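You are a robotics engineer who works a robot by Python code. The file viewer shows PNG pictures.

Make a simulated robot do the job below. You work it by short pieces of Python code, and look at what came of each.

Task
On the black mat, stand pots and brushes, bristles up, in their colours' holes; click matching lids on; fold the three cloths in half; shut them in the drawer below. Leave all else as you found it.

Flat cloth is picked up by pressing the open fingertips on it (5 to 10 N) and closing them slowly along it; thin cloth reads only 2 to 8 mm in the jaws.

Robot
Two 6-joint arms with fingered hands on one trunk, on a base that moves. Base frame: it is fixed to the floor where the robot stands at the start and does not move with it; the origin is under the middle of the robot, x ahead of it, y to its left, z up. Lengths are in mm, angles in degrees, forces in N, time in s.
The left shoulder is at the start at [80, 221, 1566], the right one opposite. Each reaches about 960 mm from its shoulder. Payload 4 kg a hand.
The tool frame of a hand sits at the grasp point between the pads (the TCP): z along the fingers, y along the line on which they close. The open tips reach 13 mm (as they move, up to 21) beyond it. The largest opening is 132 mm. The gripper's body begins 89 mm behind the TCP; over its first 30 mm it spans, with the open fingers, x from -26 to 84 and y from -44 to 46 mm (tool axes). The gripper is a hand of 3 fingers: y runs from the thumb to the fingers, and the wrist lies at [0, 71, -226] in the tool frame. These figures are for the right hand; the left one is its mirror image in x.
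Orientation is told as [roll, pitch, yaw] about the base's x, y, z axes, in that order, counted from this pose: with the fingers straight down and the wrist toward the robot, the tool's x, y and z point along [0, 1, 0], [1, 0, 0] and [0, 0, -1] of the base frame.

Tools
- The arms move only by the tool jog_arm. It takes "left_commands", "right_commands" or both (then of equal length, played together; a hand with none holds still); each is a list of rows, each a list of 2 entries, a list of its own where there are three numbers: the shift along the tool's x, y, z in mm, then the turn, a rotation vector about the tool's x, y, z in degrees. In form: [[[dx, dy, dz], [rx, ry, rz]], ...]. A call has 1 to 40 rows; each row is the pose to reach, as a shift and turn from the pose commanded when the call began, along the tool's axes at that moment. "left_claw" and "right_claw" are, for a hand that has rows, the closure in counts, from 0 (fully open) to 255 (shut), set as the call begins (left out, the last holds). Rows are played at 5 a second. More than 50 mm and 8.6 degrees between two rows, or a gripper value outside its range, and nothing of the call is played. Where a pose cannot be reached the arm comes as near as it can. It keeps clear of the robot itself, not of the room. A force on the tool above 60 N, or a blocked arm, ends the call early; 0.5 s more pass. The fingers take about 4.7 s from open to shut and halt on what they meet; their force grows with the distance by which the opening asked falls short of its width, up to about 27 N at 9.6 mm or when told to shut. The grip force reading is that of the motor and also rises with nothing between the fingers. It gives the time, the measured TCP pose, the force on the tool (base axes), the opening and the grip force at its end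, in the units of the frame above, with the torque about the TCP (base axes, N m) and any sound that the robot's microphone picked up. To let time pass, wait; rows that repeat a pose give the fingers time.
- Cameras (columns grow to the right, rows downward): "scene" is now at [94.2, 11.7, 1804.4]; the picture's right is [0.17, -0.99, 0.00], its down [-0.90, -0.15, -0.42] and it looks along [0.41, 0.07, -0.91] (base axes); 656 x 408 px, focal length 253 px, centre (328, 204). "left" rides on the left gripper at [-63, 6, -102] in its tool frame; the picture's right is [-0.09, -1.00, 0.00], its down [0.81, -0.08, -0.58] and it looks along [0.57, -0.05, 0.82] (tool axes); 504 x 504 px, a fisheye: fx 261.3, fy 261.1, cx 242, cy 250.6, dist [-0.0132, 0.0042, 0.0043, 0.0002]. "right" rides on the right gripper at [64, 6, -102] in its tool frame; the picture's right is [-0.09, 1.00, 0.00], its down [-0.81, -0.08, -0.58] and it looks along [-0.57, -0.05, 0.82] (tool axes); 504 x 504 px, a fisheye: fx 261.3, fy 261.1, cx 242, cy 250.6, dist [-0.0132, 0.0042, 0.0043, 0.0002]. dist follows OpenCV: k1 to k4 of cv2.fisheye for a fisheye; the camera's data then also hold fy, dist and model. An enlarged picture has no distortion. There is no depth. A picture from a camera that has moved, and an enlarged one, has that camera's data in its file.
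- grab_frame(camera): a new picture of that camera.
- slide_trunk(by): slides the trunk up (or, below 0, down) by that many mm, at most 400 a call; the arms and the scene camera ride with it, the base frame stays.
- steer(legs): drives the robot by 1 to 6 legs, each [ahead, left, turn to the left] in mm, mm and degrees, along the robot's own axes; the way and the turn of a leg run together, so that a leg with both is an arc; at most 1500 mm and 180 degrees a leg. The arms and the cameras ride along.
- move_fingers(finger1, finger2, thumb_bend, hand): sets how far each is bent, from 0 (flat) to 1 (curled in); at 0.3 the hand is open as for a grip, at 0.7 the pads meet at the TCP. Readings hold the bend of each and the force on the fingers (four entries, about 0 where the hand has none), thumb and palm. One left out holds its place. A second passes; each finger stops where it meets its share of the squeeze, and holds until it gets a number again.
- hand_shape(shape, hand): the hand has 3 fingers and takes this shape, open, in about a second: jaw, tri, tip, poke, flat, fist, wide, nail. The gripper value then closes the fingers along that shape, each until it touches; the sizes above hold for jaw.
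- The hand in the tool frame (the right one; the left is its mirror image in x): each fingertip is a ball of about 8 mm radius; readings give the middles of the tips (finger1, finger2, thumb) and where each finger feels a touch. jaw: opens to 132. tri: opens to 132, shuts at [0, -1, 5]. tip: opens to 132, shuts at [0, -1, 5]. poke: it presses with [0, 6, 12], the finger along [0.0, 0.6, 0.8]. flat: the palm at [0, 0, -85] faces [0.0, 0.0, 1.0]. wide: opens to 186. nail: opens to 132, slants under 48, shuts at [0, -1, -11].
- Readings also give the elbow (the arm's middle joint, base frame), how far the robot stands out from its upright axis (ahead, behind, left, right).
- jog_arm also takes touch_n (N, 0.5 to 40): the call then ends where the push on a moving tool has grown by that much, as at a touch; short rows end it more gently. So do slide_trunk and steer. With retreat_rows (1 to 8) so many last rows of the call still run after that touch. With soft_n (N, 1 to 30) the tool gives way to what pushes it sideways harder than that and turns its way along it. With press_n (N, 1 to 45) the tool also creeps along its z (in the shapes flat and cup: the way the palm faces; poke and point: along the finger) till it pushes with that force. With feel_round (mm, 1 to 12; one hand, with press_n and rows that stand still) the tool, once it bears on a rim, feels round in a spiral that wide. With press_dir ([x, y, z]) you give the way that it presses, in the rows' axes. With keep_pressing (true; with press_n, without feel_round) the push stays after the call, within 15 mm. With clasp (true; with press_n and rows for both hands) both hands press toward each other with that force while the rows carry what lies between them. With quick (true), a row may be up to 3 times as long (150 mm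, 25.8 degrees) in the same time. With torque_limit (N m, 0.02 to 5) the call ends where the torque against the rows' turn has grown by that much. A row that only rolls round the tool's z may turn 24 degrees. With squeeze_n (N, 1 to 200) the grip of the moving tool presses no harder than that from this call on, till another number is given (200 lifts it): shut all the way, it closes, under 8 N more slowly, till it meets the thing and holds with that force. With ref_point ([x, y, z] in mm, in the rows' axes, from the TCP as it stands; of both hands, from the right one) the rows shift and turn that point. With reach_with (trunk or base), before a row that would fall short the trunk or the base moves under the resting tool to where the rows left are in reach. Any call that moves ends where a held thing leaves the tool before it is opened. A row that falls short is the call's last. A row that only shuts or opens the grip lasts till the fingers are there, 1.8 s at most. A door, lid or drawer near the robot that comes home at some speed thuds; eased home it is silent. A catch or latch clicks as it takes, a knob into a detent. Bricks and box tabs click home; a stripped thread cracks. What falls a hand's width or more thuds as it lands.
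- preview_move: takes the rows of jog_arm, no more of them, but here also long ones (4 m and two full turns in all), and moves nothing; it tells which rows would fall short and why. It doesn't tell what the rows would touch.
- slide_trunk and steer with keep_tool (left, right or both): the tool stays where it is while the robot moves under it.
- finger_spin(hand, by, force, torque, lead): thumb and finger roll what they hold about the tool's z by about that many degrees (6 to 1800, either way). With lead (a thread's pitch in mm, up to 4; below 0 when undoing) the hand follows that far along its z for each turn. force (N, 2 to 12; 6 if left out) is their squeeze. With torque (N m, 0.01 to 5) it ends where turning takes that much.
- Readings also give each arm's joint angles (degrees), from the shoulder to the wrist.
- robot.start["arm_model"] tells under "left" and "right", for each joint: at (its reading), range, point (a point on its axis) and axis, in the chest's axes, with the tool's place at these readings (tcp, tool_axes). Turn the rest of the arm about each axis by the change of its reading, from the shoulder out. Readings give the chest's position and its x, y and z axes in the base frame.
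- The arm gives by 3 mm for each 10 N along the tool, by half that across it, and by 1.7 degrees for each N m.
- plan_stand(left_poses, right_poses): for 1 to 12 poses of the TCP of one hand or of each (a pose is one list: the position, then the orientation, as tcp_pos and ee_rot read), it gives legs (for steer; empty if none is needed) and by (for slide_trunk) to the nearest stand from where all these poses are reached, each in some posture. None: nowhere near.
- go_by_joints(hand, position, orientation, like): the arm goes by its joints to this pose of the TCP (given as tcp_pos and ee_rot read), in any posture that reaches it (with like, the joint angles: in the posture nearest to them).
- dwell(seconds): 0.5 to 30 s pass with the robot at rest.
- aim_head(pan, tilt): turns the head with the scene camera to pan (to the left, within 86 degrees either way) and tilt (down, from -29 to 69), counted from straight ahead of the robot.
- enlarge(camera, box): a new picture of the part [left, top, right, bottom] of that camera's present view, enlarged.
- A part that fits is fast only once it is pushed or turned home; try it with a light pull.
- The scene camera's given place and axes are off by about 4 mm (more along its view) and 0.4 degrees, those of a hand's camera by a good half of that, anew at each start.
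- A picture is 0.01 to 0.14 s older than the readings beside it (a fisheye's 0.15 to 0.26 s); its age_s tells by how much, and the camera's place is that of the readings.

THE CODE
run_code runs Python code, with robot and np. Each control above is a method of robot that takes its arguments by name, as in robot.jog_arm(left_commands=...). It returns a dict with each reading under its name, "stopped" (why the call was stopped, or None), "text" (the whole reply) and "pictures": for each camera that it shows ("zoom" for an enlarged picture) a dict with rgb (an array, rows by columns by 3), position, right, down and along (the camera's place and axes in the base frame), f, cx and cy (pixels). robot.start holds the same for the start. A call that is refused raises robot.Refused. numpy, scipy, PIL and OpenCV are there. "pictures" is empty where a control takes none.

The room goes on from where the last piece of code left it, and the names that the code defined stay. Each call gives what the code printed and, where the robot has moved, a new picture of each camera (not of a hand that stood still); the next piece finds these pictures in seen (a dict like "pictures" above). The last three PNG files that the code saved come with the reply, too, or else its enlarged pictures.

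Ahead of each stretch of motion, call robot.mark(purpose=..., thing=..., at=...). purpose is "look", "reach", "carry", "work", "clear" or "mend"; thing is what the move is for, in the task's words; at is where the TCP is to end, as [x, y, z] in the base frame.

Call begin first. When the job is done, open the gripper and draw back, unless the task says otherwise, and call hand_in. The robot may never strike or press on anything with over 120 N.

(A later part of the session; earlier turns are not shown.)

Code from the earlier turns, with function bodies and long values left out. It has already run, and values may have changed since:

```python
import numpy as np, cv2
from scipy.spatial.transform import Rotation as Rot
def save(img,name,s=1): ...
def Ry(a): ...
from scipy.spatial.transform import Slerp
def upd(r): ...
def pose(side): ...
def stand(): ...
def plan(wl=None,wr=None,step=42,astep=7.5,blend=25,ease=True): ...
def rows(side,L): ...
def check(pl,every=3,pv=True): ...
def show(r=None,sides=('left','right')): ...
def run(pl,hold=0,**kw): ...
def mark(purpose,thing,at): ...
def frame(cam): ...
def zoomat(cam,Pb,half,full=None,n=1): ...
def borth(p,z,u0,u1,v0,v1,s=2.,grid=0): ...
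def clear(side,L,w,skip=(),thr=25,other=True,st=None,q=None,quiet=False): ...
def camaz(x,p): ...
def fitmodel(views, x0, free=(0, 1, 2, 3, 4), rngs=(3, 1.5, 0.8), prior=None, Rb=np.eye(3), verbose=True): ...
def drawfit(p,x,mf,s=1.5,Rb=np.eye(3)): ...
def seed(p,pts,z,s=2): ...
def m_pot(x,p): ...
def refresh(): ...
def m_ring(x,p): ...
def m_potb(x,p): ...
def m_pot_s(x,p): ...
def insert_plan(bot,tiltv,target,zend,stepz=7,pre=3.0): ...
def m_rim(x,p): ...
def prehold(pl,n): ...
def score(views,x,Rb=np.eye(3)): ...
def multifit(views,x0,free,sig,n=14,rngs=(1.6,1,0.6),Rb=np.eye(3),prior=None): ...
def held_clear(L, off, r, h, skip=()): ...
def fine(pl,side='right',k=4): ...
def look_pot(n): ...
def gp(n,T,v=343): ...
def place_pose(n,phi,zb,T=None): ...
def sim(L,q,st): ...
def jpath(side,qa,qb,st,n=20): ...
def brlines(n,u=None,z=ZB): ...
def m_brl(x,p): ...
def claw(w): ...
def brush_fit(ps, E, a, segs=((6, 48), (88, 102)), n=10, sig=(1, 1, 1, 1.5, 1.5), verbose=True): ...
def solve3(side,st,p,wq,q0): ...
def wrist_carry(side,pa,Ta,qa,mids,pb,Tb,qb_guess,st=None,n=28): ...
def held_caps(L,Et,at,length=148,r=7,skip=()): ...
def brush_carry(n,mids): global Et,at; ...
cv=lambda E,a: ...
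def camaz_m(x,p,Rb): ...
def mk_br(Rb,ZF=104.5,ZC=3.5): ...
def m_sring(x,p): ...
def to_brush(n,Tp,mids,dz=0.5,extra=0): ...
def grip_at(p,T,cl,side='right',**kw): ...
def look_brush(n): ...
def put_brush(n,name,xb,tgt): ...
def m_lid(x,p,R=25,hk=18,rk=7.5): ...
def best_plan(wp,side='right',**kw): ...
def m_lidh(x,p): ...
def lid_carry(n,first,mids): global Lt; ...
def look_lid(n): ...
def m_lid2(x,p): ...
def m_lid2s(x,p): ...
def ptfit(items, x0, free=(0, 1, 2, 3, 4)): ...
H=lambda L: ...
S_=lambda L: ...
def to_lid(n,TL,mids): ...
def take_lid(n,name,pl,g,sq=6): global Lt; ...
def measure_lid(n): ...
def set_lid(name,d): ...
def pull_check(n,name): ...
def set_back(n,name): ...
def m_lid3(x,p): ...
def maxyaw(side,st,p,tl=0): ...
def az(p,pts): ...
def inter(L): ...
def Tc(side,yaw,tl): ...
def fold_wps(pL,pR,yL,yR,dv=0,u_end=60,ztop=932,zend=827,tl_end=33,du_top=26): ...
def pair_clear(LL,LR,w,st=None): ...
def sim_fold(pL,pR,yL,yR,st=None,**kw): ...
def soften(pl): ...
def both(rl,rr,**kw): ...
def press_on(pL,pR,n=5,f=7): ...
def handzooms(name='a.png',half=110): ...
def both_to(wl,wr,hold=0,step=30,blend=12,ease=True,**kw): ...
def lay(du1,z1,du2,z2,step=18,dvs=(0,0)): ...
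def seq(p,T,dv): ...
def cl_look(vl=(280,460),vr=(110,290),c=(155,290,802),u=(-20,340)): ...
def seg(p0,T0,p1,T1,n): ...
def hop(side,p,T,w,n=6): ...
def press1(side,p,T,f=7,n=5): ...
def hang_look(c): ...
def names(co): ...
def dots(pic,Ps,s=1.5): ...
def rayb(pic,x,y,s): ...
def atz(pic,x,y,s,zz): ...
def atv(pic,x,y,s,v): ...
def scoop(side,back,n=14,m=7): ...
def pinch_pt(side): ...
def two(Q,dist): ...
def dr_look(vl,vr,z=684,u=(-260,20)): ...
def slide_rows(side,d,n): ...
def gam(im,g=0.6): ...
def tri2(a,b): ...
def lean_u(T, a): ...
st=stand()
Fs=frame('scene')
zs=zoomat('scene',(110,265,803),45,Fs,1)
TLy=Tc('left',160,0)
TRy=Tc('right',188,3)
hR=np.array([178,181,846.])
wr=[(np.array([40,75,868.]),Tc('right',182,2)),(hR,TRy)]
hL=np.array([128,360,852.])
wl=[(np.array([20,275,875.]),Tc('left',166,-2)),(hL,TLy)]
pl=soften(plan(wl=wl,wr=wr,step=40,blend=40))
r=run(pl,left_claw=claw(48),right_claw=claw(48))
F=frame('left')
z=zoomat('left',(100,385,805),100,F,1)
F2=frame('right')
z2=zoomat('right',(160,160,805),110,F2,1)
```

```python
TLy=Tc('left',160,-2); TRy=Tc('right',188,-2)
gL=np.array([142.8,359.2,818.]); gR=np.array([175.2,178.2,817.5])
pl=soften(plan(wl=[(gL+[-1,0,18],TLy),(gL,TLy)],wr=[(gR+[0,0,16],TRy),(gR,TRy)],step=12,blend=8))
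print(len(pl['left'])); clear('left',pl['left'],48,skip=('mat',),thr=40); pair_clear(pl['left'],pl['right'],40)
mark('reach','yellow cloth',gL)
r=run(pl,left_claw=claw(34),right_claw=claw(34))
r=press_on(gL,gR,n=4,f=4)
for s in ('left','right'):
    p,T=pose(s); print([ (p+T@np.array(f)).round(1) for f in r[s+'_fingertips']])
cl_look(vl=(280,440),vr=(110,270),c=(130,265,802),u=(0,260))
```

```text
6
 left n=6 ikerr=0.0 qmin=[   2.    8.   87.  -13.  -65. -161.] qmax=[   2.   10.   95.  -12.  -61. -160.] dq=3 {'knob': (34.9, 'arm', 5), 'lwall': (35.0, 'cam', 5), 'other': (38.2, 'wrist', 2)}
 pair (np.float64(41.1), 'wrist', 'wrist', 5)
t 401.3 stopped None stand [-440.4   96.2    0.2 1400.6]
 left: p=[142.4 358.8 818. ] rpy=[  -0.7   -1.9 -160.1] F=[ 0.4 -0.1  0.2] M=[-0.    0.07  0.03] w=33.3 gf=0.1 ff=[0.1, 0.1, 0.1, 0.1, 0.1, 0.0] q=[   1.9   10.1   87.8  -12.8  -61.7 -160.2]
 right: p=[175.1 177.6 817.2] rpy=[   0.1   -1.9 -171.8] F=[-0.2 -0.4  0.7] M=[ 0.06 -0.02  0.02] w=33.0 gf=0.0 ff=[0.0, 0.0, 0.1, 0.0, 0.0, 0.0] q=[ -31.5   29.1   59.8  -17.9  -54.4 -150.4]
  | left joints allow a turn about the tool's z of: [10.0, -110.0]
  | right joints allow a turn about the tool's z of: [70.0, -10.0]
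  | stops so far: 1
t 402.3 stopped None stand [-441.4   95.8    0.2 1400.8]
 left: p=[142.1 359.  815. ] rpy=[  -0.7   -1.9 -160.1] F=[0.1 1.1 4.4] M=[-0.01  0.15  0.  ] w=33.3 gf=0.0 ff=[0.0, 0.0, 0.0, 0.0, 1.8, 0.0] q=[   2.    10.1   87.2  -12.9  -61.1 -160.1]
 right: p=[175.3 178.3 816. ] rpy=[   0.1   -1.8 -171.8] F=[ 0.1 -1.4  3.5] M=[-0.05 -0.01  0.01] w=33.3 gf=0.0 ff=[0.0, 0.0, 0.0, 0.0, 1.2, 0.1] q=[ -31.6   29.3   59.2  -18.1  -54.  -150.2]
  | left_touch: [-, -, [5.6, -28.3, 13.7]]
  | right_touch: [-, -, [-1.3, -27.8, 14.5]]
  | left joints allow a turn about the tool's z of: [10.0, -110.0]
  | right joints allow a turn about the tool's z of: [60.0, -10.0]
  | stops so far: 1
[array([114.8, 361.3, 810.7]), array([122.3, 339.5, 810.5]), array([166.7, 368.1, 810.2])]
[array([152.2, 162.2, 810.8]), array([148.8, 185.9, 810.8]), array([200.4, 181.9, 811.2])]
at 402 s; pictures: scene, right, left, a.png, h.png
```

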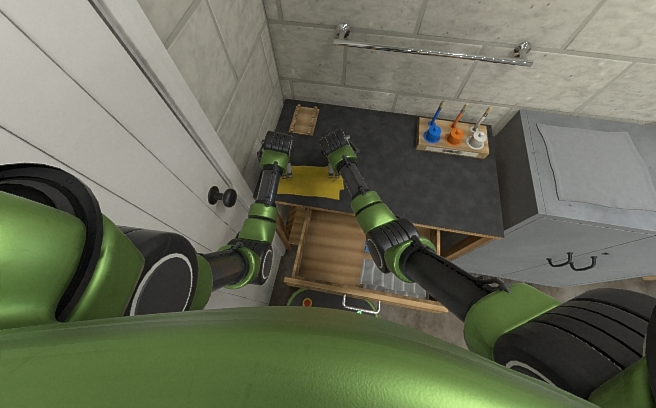

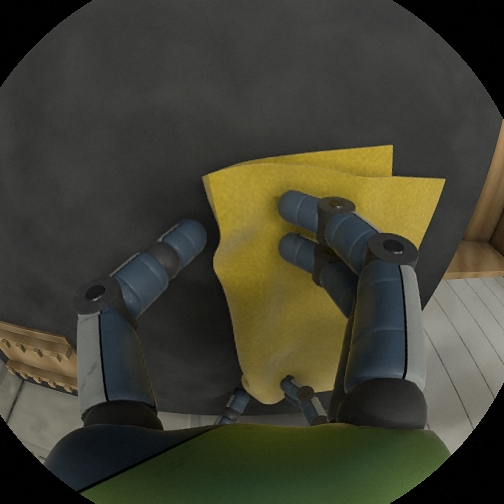

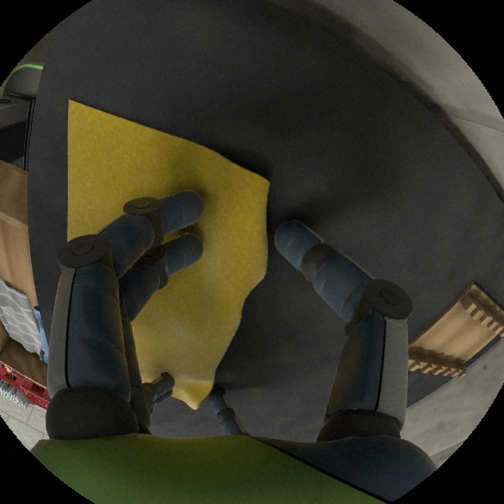

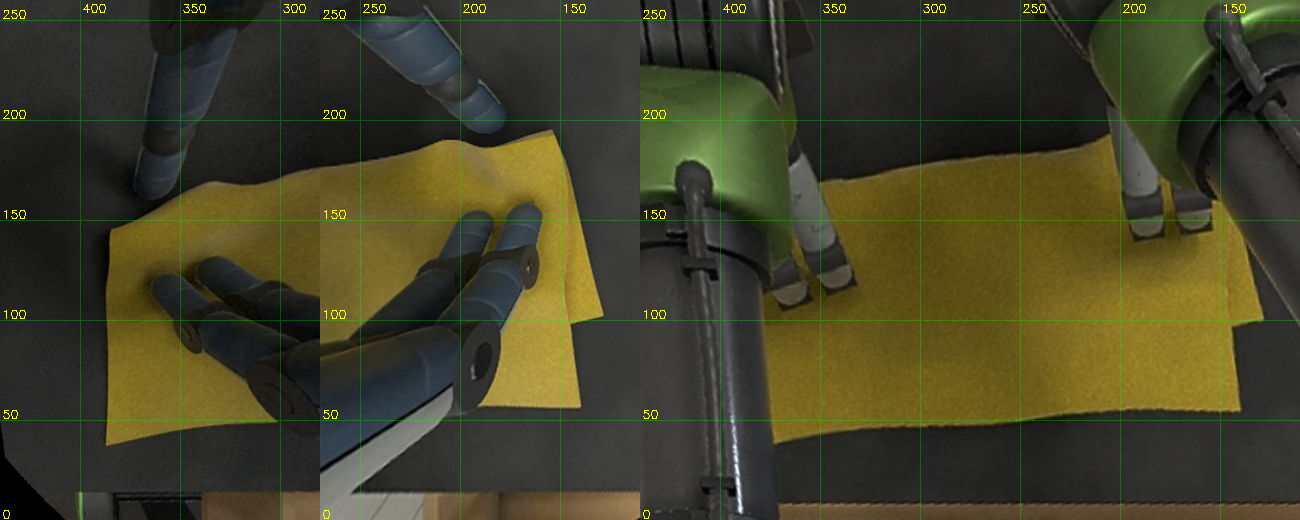

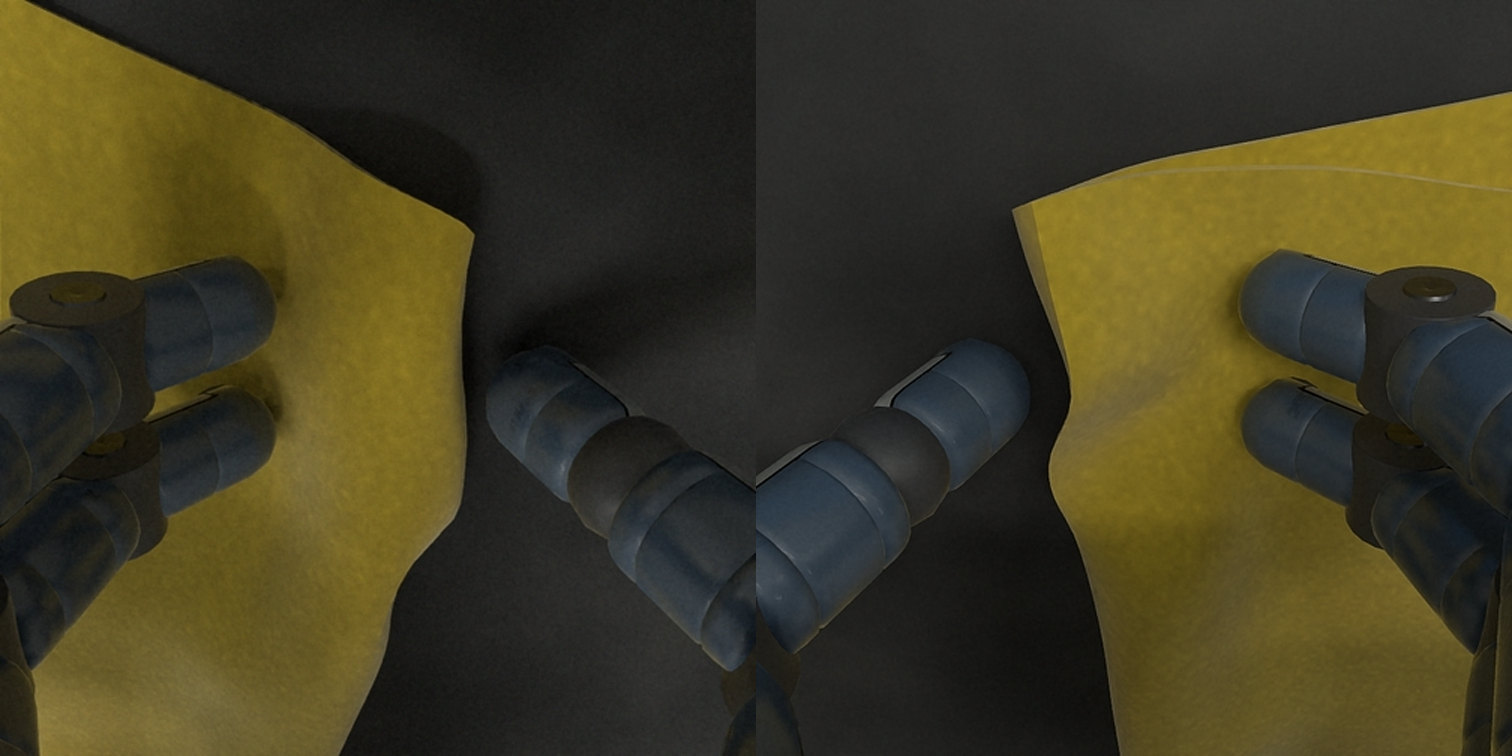

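```python
p0,T0=pose('right'); T1=Tc('right',188,2)
sl=Slerp([0,1],Rot.from_matrix([T0,T1]))
mark('work','yellow cloth',p0+[30,-5,1])
L=[(p0+[0,0,0.5],sl(0.6).as_matrix()),(p0+[0,0,1],T1),(p0+[0,0,1],T1)]+[(p0+[31*t,-5*t,1],T1) for t in [0.08,0.2,0.35,0.5,0.65,0.8,0.92,1.0]]
r=upd(robot.jog_arm(right_commands=rows('right',L),press_n=3)); show(r)
p,T=pose('right'); print([ (p+T@np.array(f)).round(1) for f in r['right_fingertips']])
cl_look(vl=(280,440),vr=(110,270),c=(130,265,802),u=(0,260))
```

```text
t 405.0 stopped None stand [-442.    95.9    0.2 1400.7]
 left: p=[142.3 359.1 815. ] rpy=[  -0.6   -1.7 -160. ] F=[-0.8 -1.   6.4] M=[0.06 0.08 0.08] w=33.3 gf=0.1 ff=[0.1, 0.0, 0.0, 0.1, 4.5, 0.0] q=[   2.    10.1   87.1  -12.9  -60.9 -160. ]
 right: p=[205.2 172.9 817.6] rpy=[   0.1    1.6 -172.1] F=[-2.2  0.8  3.2] M=[ 0.04  0.07 -0.01] w=33.3 gf=0.0 ff=[0.0, 0.1, 0.0, 0.0, 0.0, 0.0] q=[ -30.    31.7   54.7  -19.8  -48.7 -149.5]
  | left_touch: [-, -, [2.7, -27.9, 14.4]]
  | right joints allow a turn about the tool's z of: [60.0, -10.0]
  | stops so far: 1
[array([182.2, 157.9, 812.1]), array([178.8, 180.7, 810.9]), array([230.6, 176.4, 814.3])]
at 405 s; pictures: scene, right, a.png, h.png
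```

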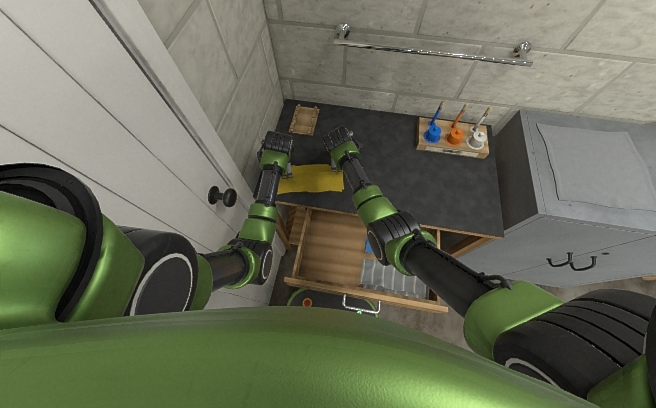

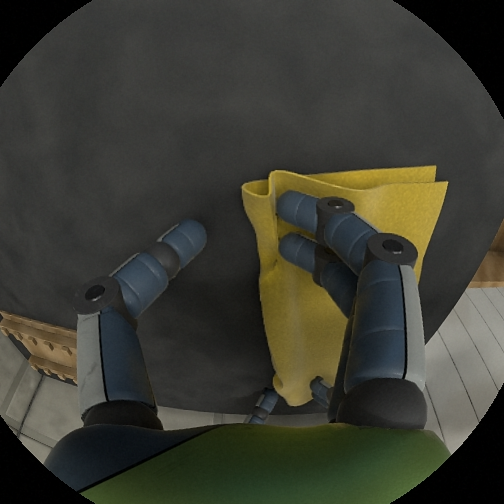

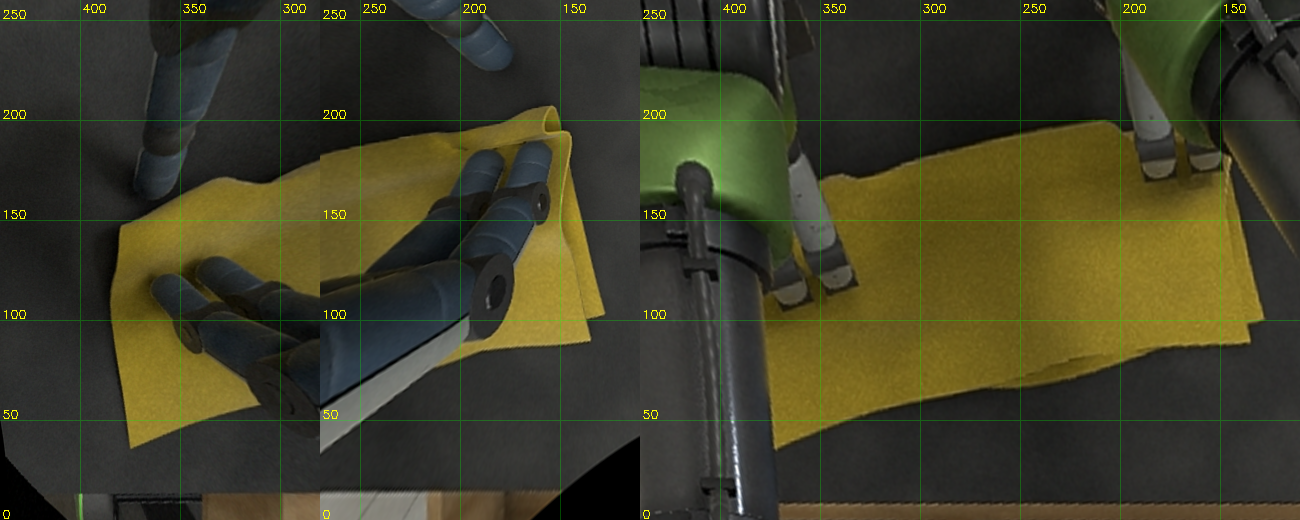

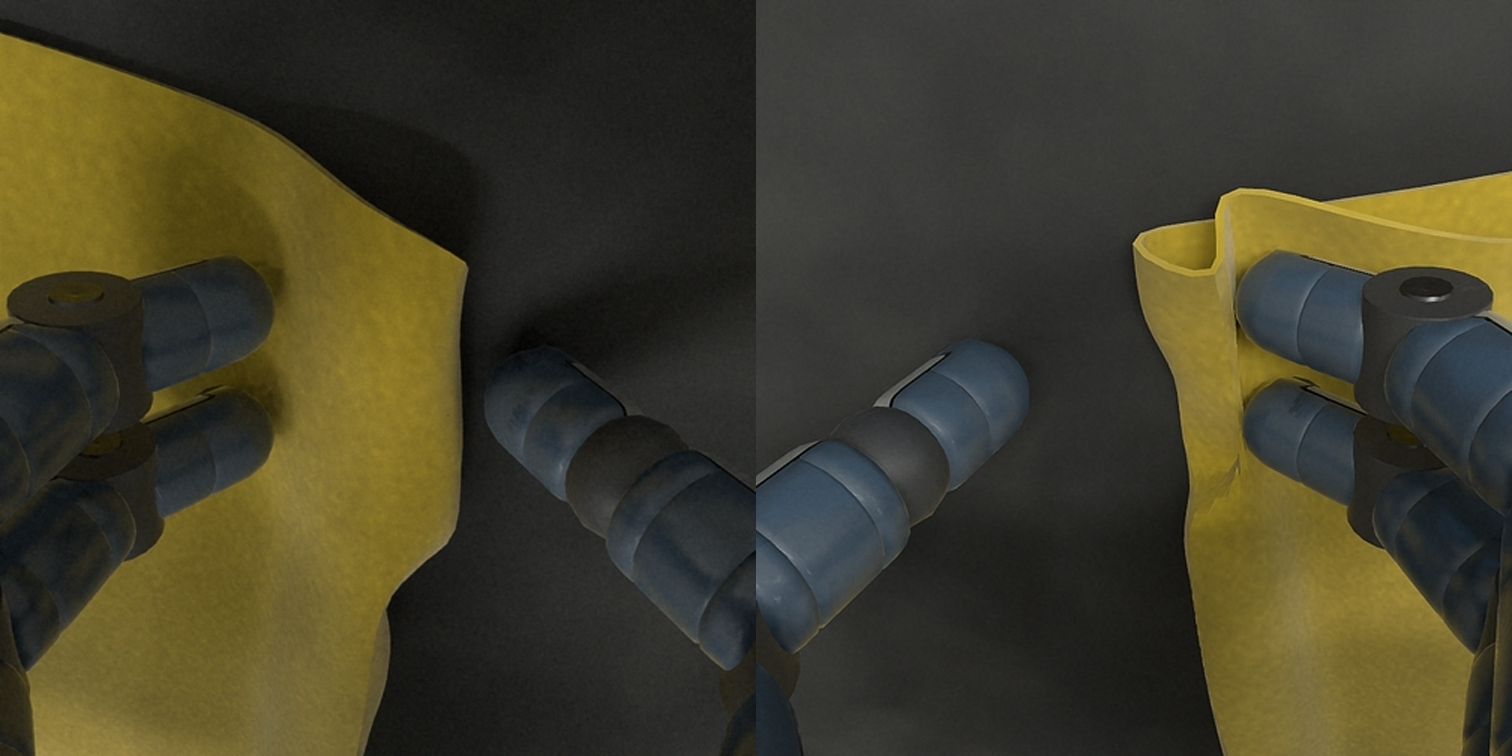

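```python
def scoopT(side,back,T1,n=12,m=6):
    p0,T0=pose(side); d=T0[:,1].copy(); d[2]=0; d/=np.linalg.norm(d); sl=Slerp([0,1],Rot.from_matrix([T0,T1]))
    return rows(side,[(p0+d*back*min((i+1)/m,1),sl(min((i+1)/2,1)).as_matrix()) for i in range(n)])
mark('reach','yellow cloth',pose('left')[0]+[-14,-5,0])
r=both(scoopT('left',15,Tc('left',160,-1)),scoopT('right',12,Tc('right',188,-1.5)),left_claw=255,right_claw=255,press_n=4)
for s in ('left','right'):
    p,T=pose(s); print([ (p+T@np.array(f)).round(1) for f in r[s+'_fingertips']])
cl_look(vl=(280,440),vr=(110,270),c=(130,265,802),u=(0,260))
```

```text
t 407.6 stopped None stand [-441.2   96.1    0.2 1400.6]
 left: p=[128.9 353.1 815.9] rpy=[  -0.3   -1.3 -160. ] F=[ 1.2 -1.2  2.7] M=[-0.03  0.12  0.01] w=0.0 gf=26.9 ff=[0.0, 0.0, 0.1, 0.1, 0.1, 0.0] q=[   1.3    7.6   90.5  -13.2  -61.4 -159.3]
 right: p=[194.1 171.6 818. ] rpy=[  -0.2   -1.1 -172. ] F=[-0.3  1.1  4.4] M=[ 0.04 -0.03  0.03] w=0.0 gf=26.3 ff=[0.1, 0.0, 0.1, 0.0, 0.1, 0.1] q=[ -30.    31.2   56.2  -17.6  -51.8 -151.1]
  | left joints allow a turn about the tool's z of: [10.0, -100.0]
  | right joints allow a turn about the tool's z of: [60.0, -10.0]
  | stops so far: 1
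[array([119.8, 362.4, 811.3]), array([124.7, 338.4, 810.9]), array([134.4, 354.6, 812.1])]
[array([192.1, 159. , 812.6]), array([187. , 182.9, 812.8]), array([199.8, 173. , 813.8])]
at 408 s; pictures: scene, right, left, a.png, h.png
```

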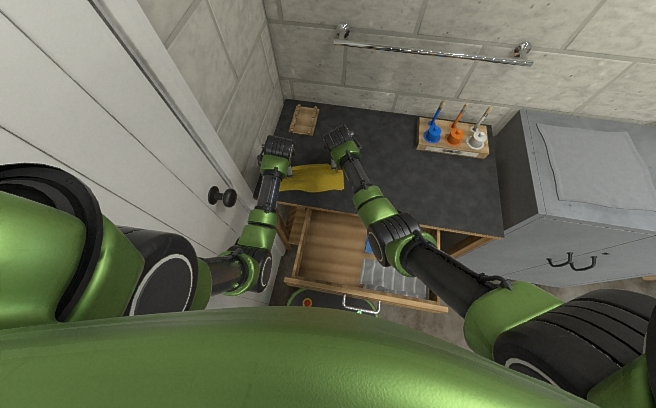

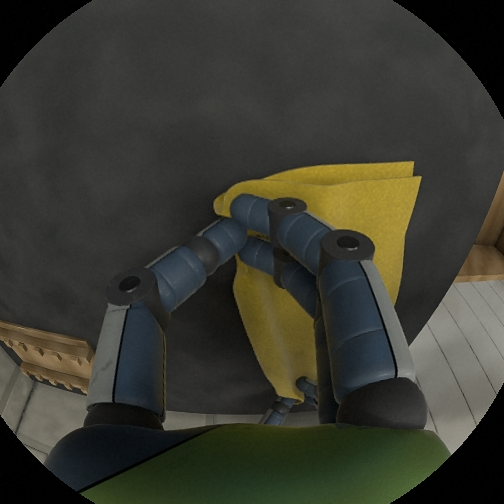

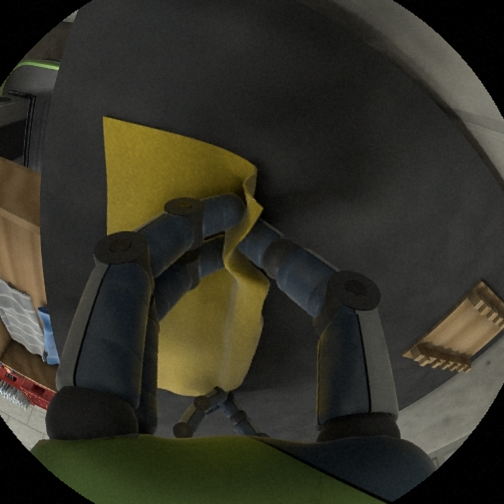

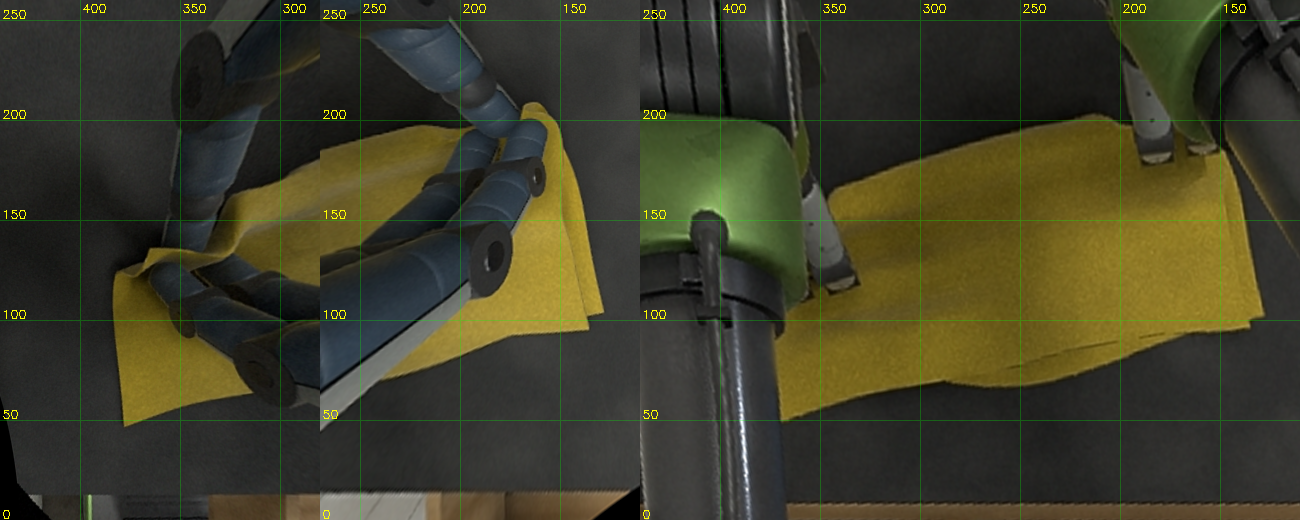

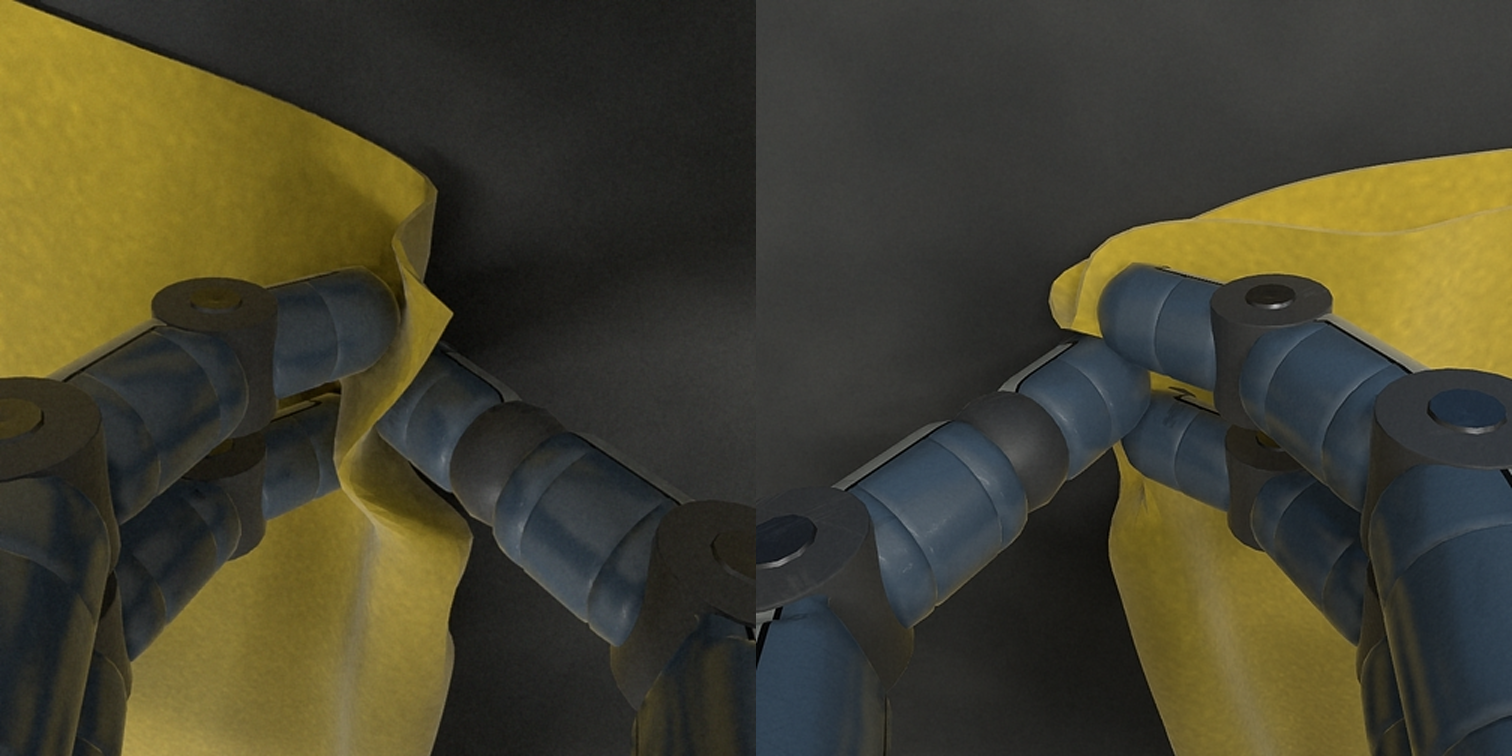

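```python
TRy=Tc('right',190,-2)
mark('mend','yellow cloth',[184,173,820])
r=hop('right',np.array([184,173,822.]),TRy,38,n=6)
p,T=pose('right'); print([ (p+T@np.array(f)).round(1) for f in r['right_fingertips']])
cl_look(vl=(280,440),vr=(110,270),c=(130,265,802),u=(0,260))
```

```text
t 409.4 stopped None stand [-440.7   96.     0.2 1400.6]
 right: p=[184.1 172.7 820.4] rpy=[  -0.3   -1.9 -170.1] F=[ 0.2 -0.1  0.4] M=[0.04 0.02 0.01] w=38.9 gf=0.0 ff=[0.0, 0.0, 0.1, 0.1, 0.0, 0.1] q=[ -30.3   29.8   59.1  -15.5  -53.5 -153.9]
  | right joints allow a turn about the tool's z of: [70.0, -10.0]
  | stops so far: 1
[array([159.4, 156.2, 816. ]), array([155.8, 179.5, 816.5]), array([211.8, 177.6, 814.8])]
at 409 s; pictures: scene, right, a.png, h.png
```

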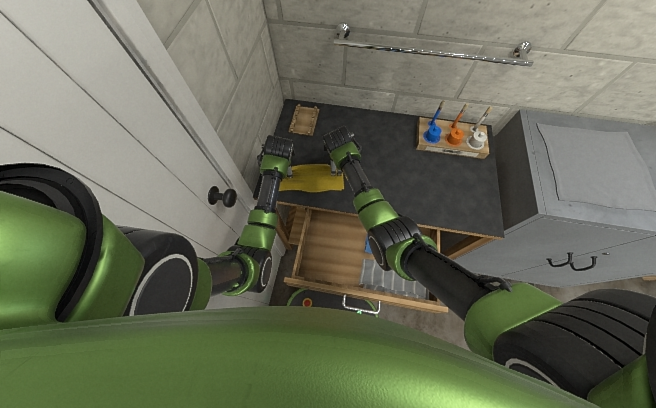

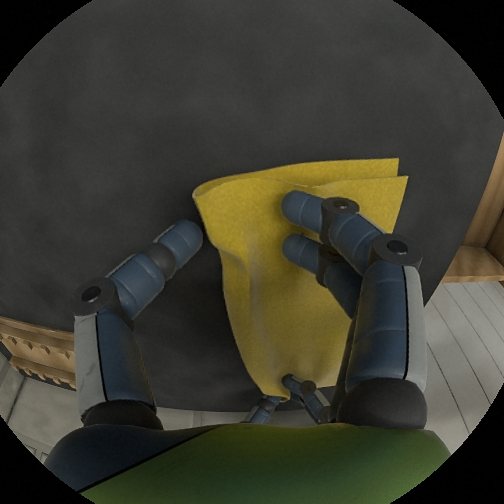

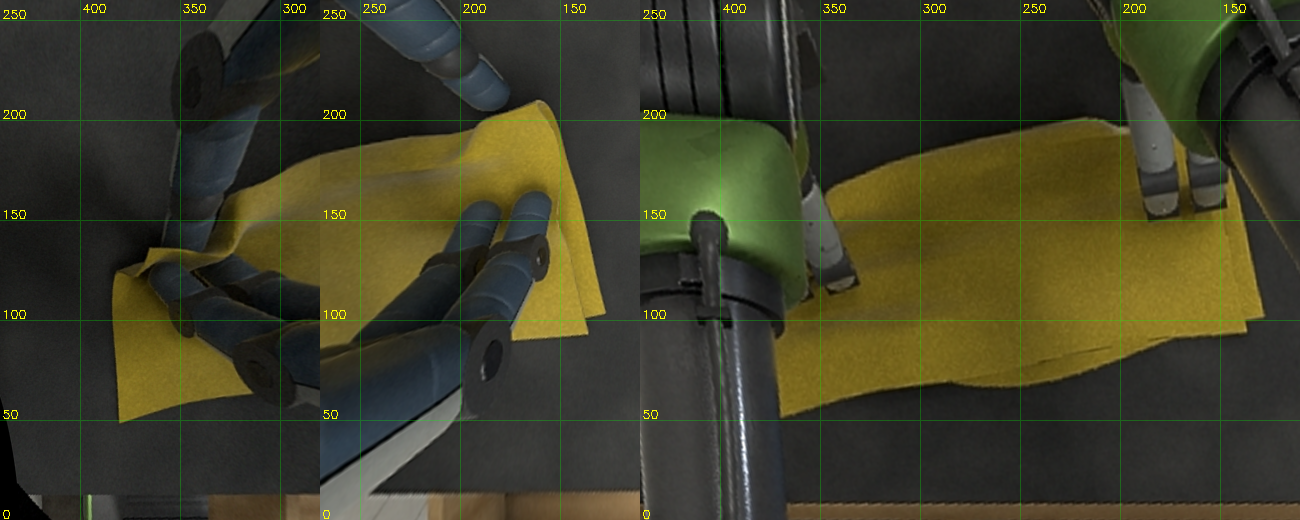

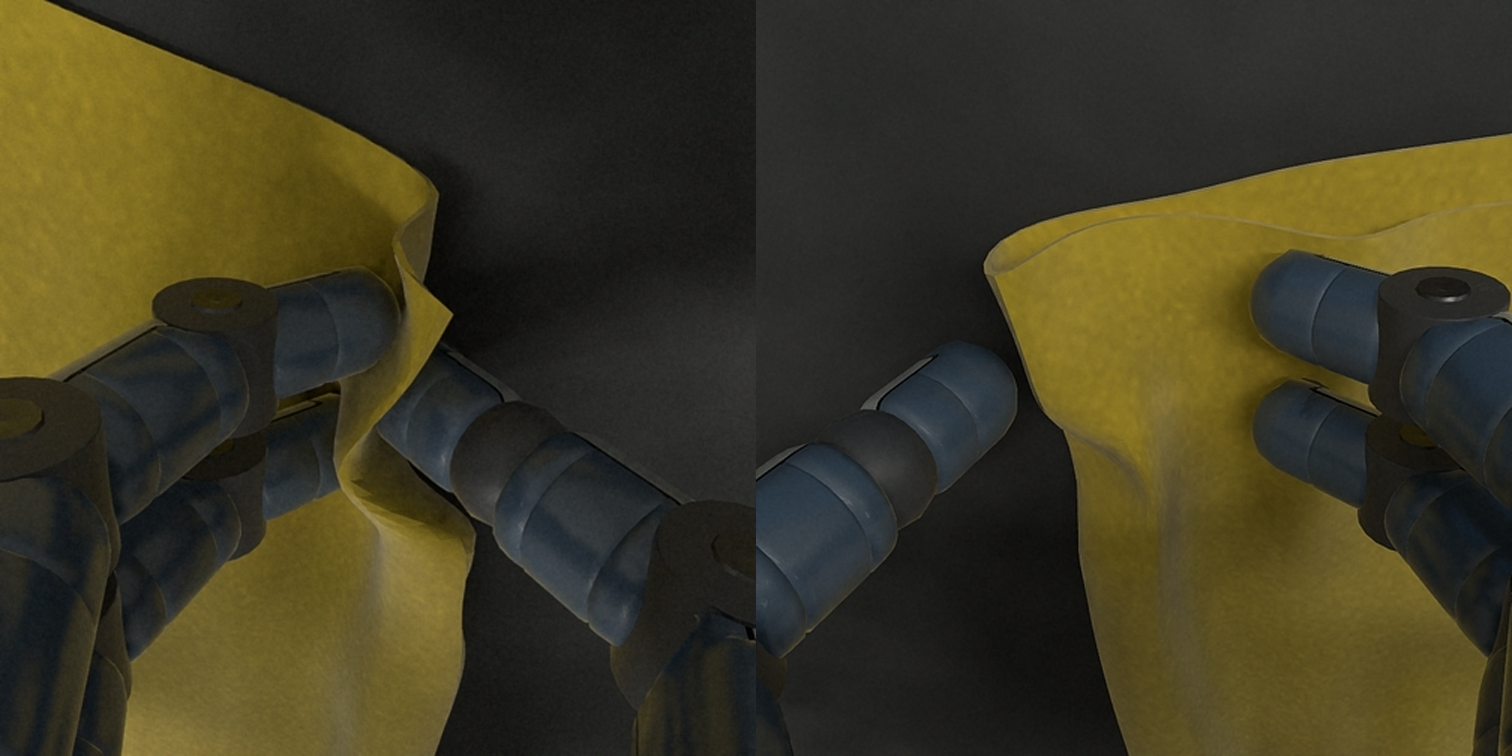

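```python
p0,T0=pose('right')
mark('reach','yellow cloth',[178,176,816])
L=[(np.array([187,177,819.]),T0)]+[(np.array([187,177,817.]),T0)]*3
r=upd(robot.jog_arm(right_commands=rows('right',L),press_n=4)); show(r,('right',))
r=upd(robot.jog_arm(right_commands=scoop('right',11,n=13,m=6),right_claw=255,press_n=4)); show(r)
p,T=pose('right'); print([ (p+T@np.array(f)).round(1) for f in r['right_fingertips']])
cl_look(vl=(280,440),vr=(110,270),c=(130,265,802),u=(0,260))
```

```text
t 410.3 stopped None stand [-441.    95.8    0.2 1400.7]
 right: p=[186.7 176.8 815.6] rpy=[  -0.3   -1.8 -170.1] F=[ 0.2 -0.8  2.8] M=[0.05 0.05 0.03] w=38.9 gf=0.1 ff=[0.0, 0.1, 0.0, 0.0, 0.9, 0.1] q=[ -30.5   30.9   56.5  -16.   -52.  -153.1]
  | right_touch: [-, -, [3.6, -29.5, 15.0]]
  | right joints allow a turn about the tool's z of: [60.0, -10.0]
  | stops so far: 1
t 413.1 stopped None stand [-441.3   96.     0.2 1400.7]
 left: p=[128.6 353.4 815.7] rpy=[  -0.3   -1.3 -160. ] F=[ 1.4 -1.1  3.2] M=[-0.05  0.12  0.02] w=0.0 gf=26.5 ff=[0.0, 0.1, 0.1, 0.0, 0.0, 0.0] q=[   1.4    7.6   90.4  -13.2  -61.4 -159.3]
 right: p=[176.2 176.5 817.8] rpy=[  -0.5   -1.8 -170. ] F=[-0.1  0.6  4.4] M=[0.08 0.04 0.03] w=0.0 gf=26.9 ff=[0.0, 0.0, 0.0, 0.0, 0.1, 0.0] q=[ -30.9   28.8   60.2  -15.8  -53.6 -153.2]
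  | right joints allow a turn about the tool's z of: [70.0, -10.0]
  | stops so far: 1
[array([170.7, 163.2, 812.8]), array([166. , 186.9, 812.9]), array([183.9, 177.6, 812.8])]
at 413 s; pictures: scene, right, a.png, h.png
```

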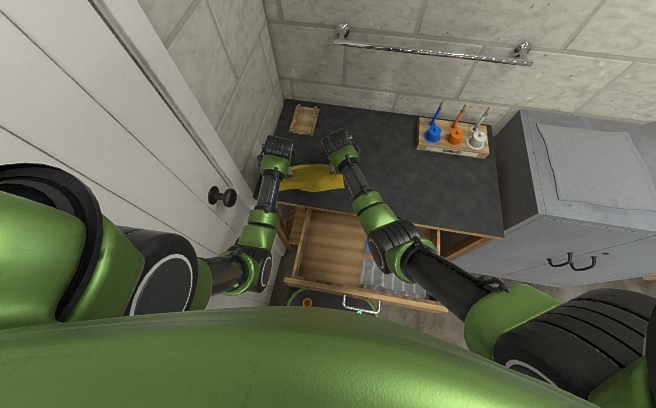

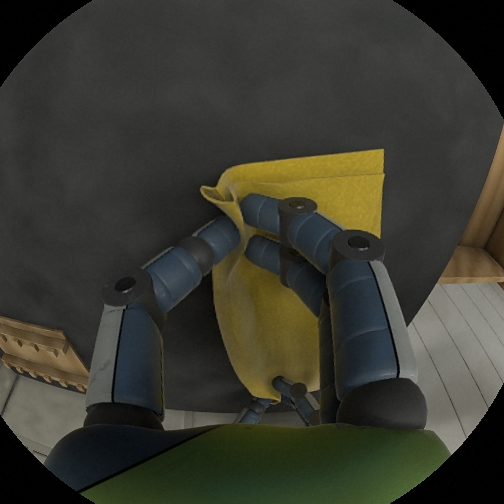

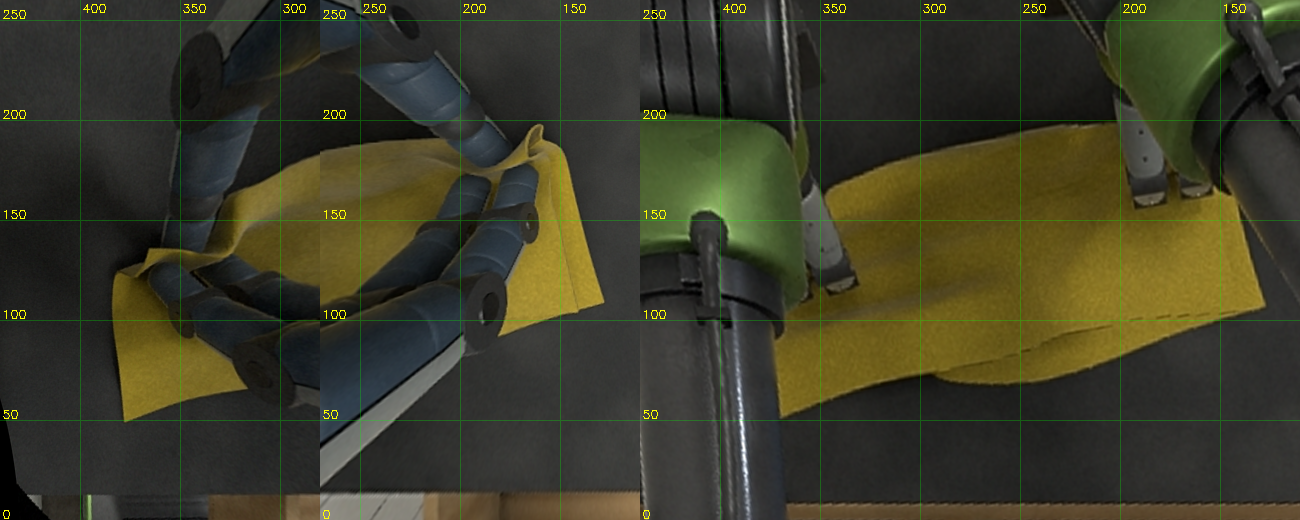

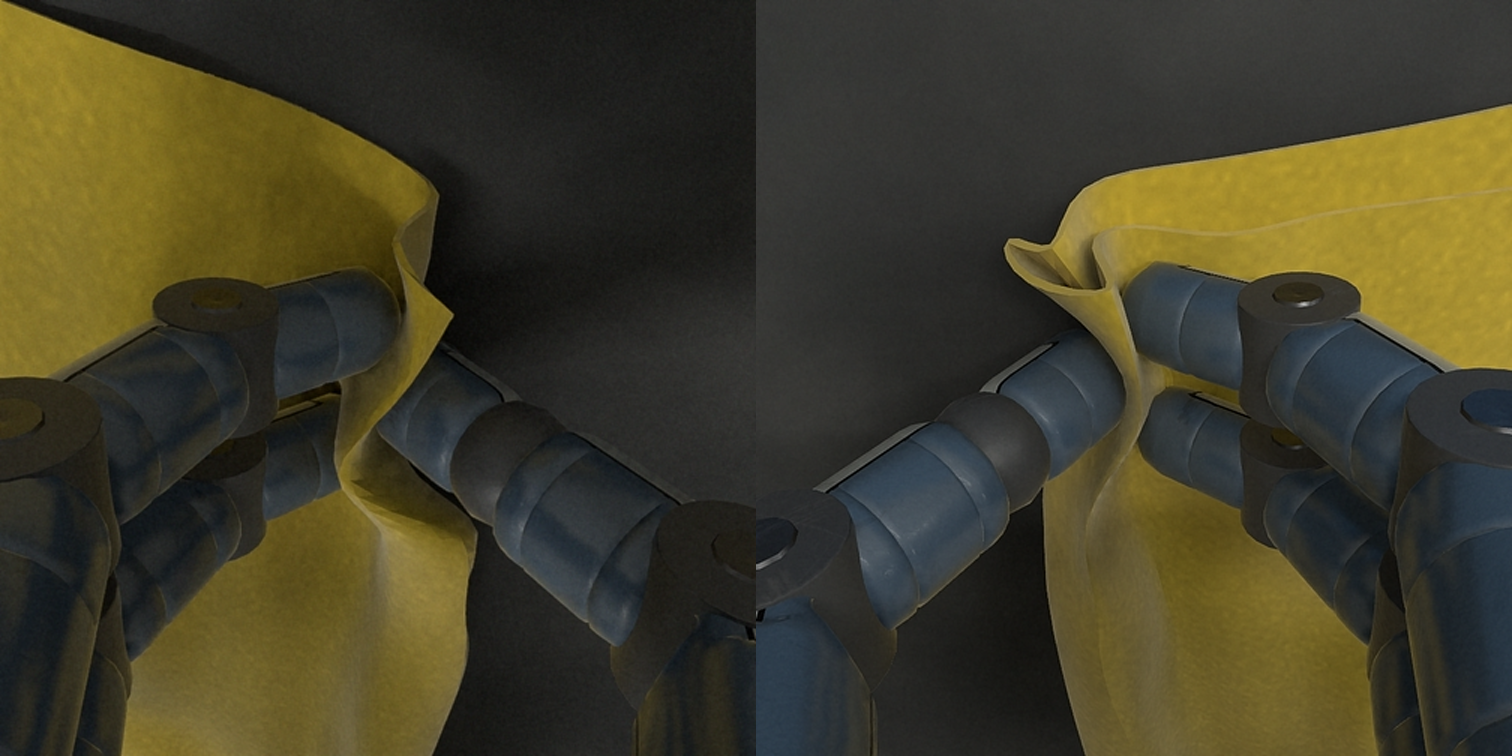

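```python
(pl_,yl),(pr_,yr)=pinch_pt('left'),pinch_pt('right'); print(pl_,yl,pr_,yr,np.linalg.norm(pl_-pr_))
D=np.linalg.norm(pl_-pr_)+1
def pairwp(c,ang,yL,yR,tL,tR):
    e=np.array([-np.sin(np.radians(ang)),np.cos(np.radians(ang)),0]); TLl=Tc('left',yL,tL); TRr=Tc('right',yR,tR)
    return (np.array(c,float)+e*D/2-TLl@np.array([0,yl,4]),TLl),(np.array(c,float)-e*D/2-TRr@np.array([0,yr,4]),TRr)
Wp=[pairwp((148,262,860),15,160,190,0,0),pairwp((150,245,925),12,164,188,3,3),pairwp((180,175,936),4,172,182,7,6),pairwp((198,132,930),0,176,180,8,6)]
wl=[w[0] for w in Wp]; wr=[w[1] for w in Wp]
pl=soften(plan(wl=wl,wr=wr,step=26,blend=20))
check(pl,2); clear('left',pl['left'],0,skip=('mat',),thr=40); clear('right',pl['right'],0,skip=('mat',),thr=40); pair_clear(pl['left'],pl['right'],0)
print([round(np.linalg.norm(a[0]-b[0])) for a,b in zip(pl['left'],pl['right'])])
```

```text
[127.8 353.2 811.7] 0.6999999999999997 [176.1 176.5 813.8] -0.025000000000000355 183.16807318634255
left 12 rows
  0 p=[127.5 352.8 829.3] e= 0.0 dq=   2 q=[   1.5    7.4   92.4  -13.   -63.  -159.7] el=[-278.5  318.8 1034.4] wr=[  64.8  329.1 1056. ]
  2 p=[126.4 347.5 878.7] e= 0.0 dq=   4 q=[   0.9    7.2  100.7  -12.2  -69.1 -161.6] el=[-280.2  317.9 1034. ] wr=[  56.8  324.4 1103.5]
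  4 p=[133.5 332.1 924.8] e= 0.0 dq=   2 q=[  -0.6    8.4  106.6  -10.8  -73.5 -164.3] el=[-272.2  315.5 1035.9] wr=[  53.6  312.8 1146.5]
  6 p=[158.6 291.4 936.1] e= 0.0 dq=   2 q=[  -5.3   11.   104.4  -11.1  -71.4 -164.4] el=[-256.1  306.7 1040.5] wr=[  67.6  277.9 1153.9]
  8 p=[184.1 248.8 937.5] e= 0.0 dq=   3 q=[  -9.7   14.1   99.9  -11.8  -68.1 -164.1] el=[-238.   295.1 1047. ] wr=[  85.2  241.1 1152.1]
 10 p=[196.5 227.  934.5] e= 0.0 dq=   1 q=[ -11.7   15.9   96.7  -12.1  -66.2 -164.1] el=[-228.2  288.4 1051.1] wr=[  95.2  222.1 1148. ]
 11 p=[198.1 224.1 934.1] e= 0.0 dq=   0 q=[ -12.1   16.2   96.2  -12.3  -66.  -163.7] el=[-226.6  287.3 1051.9] wr=[  96.9  219.2 1147.6]
right 12 rows
  0 p=[175.  175.5 830.7] e= 0.0 dq=   2 q=[ -31.1   28.4   62.5  -15.7  -55.2 -153.7] el=[-182.1  -15.4 1089.5] wr=[ 110.7  162.7 1057.9]
  2 p=[171.2 169.2 877.2] e= 0.0 dq=   5 q=[ -31.3   26.    73.8  -16.   -62.3 -155.5] el=[-193.8  -21.9 1080.8] wr=[  99.1  157.4 1102.1]
  4 p=[169.9 154.3 921.7] e= 0.0 dq=   5 q=[ -30.6   24.4   83.3  -16.7  -68.3 -156.7] el=[-200.5  -28.5 1075.3] wr=[  89.1  144.4 1143.7]
  6 p=[179.2 111.5 935.6] e= 0.0 dq=   2 q=[ -26.9   22.    88.8  -17.1  -69.4 -157.5] el=[-206.5  -45.5 1067.8] wr=[  90.1  105.9 1154.6]
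  8 p=[190.6  65.9 937.6] e= 0.0 dq=   2 q=[ -22.2   20.3   91.4  -16.3  -68.7 -158.9] el=[-209.8  -62.2 1062.7] wr=[  96.7   64.4 1154.6]
 10 p=[196.8  42.9 934.4] e= 0.0 dq=   1 q=[ -19.7   19.9   91.5  -15.3  -68.  -160. ] el=[-209.5  -70.  1061.4] wr=[ 102.8   42.9 1151.4]
 11 p=[197.6  39.9 934. ] e= 0.0 dq=   0 q=[ -19.3   19.8   91.5  -15.   -67.8 -160.4] el=[-209.5  -71.1 1061.3] wr=[ 103.7   39.9 1151. ]
every row is in reach
left fingertips at the last pose, as now bent (base frame): [[676.0, 474.0, 927.0], [681.0, 450.0, 926.0], [690.0, 466.0, 929.0]]
right fingertips at the last pose, as now bent (base frame): [[720.0, 270.0, 927.0], [714.0, 293.0, 926.0], [732.0, 285.0, 928.0]]
 left n=12 ikerr=0.0 qmin=[ -12.    7.   92.  -13.  -73. -164.] qmax=[   2.   16.  107.  -11.  -63. -160.] dq=4 {'other': (-18.4, 'body', 11)}
 right n=12 ikerr=0.0 qmin=[ -31.   20.   63.  -17.  -69. -160.] qmax=[ -19.   28.   91.  -15.  -55. -154.] dq=6 {}
 pair (np.float64(43.8), 'wrist', 'wrist', 5)
[184, 184, 184, 183, 182, 180, 181, 182, 183, 184, 184, 184]
at 413 s; pictures: scene
```

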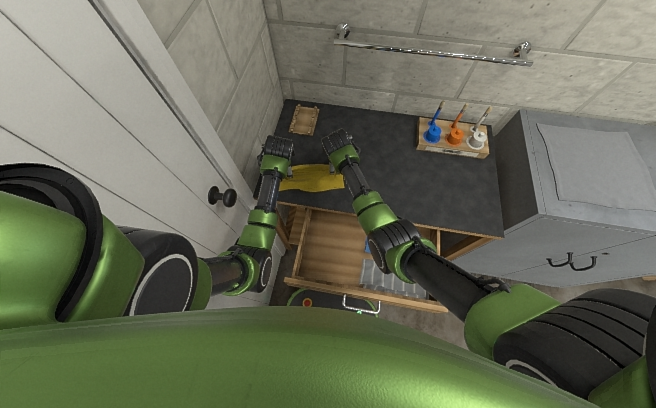

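```python
Wp=[pairwp((148,262,860),15,160,190,0,0),pairwp((150,245,925),12,164,188,3,3),pairwp((180,170,936),4,172,182,7,6),pairwp((198,121,930),0,176,180,8,6)]
wl=[w[0] for w in Wp]; wr=[w[1] for w in Wp]
pl=soften(plan(wl=wl,wr=wr,step=26,blend=20))
mark('carry','yellow cloth',wl[-1][0])
r=run(pl)
hang_look((198,121,880))
```

```text
t 416.1 stopped None stand [-440.4   95.2    0.2 1400.6]
 left: p=[198.2 212.8 932.8] rpy=[   0.3    7.8 -175.8] F=[ 0.1 -0.7 -0.4] M=[-0.14  0.02 -0.03] w=0.0 gf=27.4 ff=[0.0, 0.1, 0.0, 0.1, 0.0, 0.0] q=[ -13.8   16.5   96.1  -14.   -66.6 -162.1]
 right: p=[197.9  27.  932.8] rpy=[   0.2    5.8 -179.9] F=[-0.2  1.8  0.3] M=[-0.02  0.    0.03] w=0.0 gf=27.0 ff=[0.1, 0.0, 0.1, 0.0, 0.0, 0.1] q=[ -17.9   19.    93.1  -14.1  -68.2 -161.9]
  | left joints allow a turn about the tool's z of: [0.0, -100.0]
  | right joints allow a turn about the tool's z of: [90.0, 0.0]
  | stops so far: 1
at 417 s; pictures: scene, right, left, a.png, h.png
```

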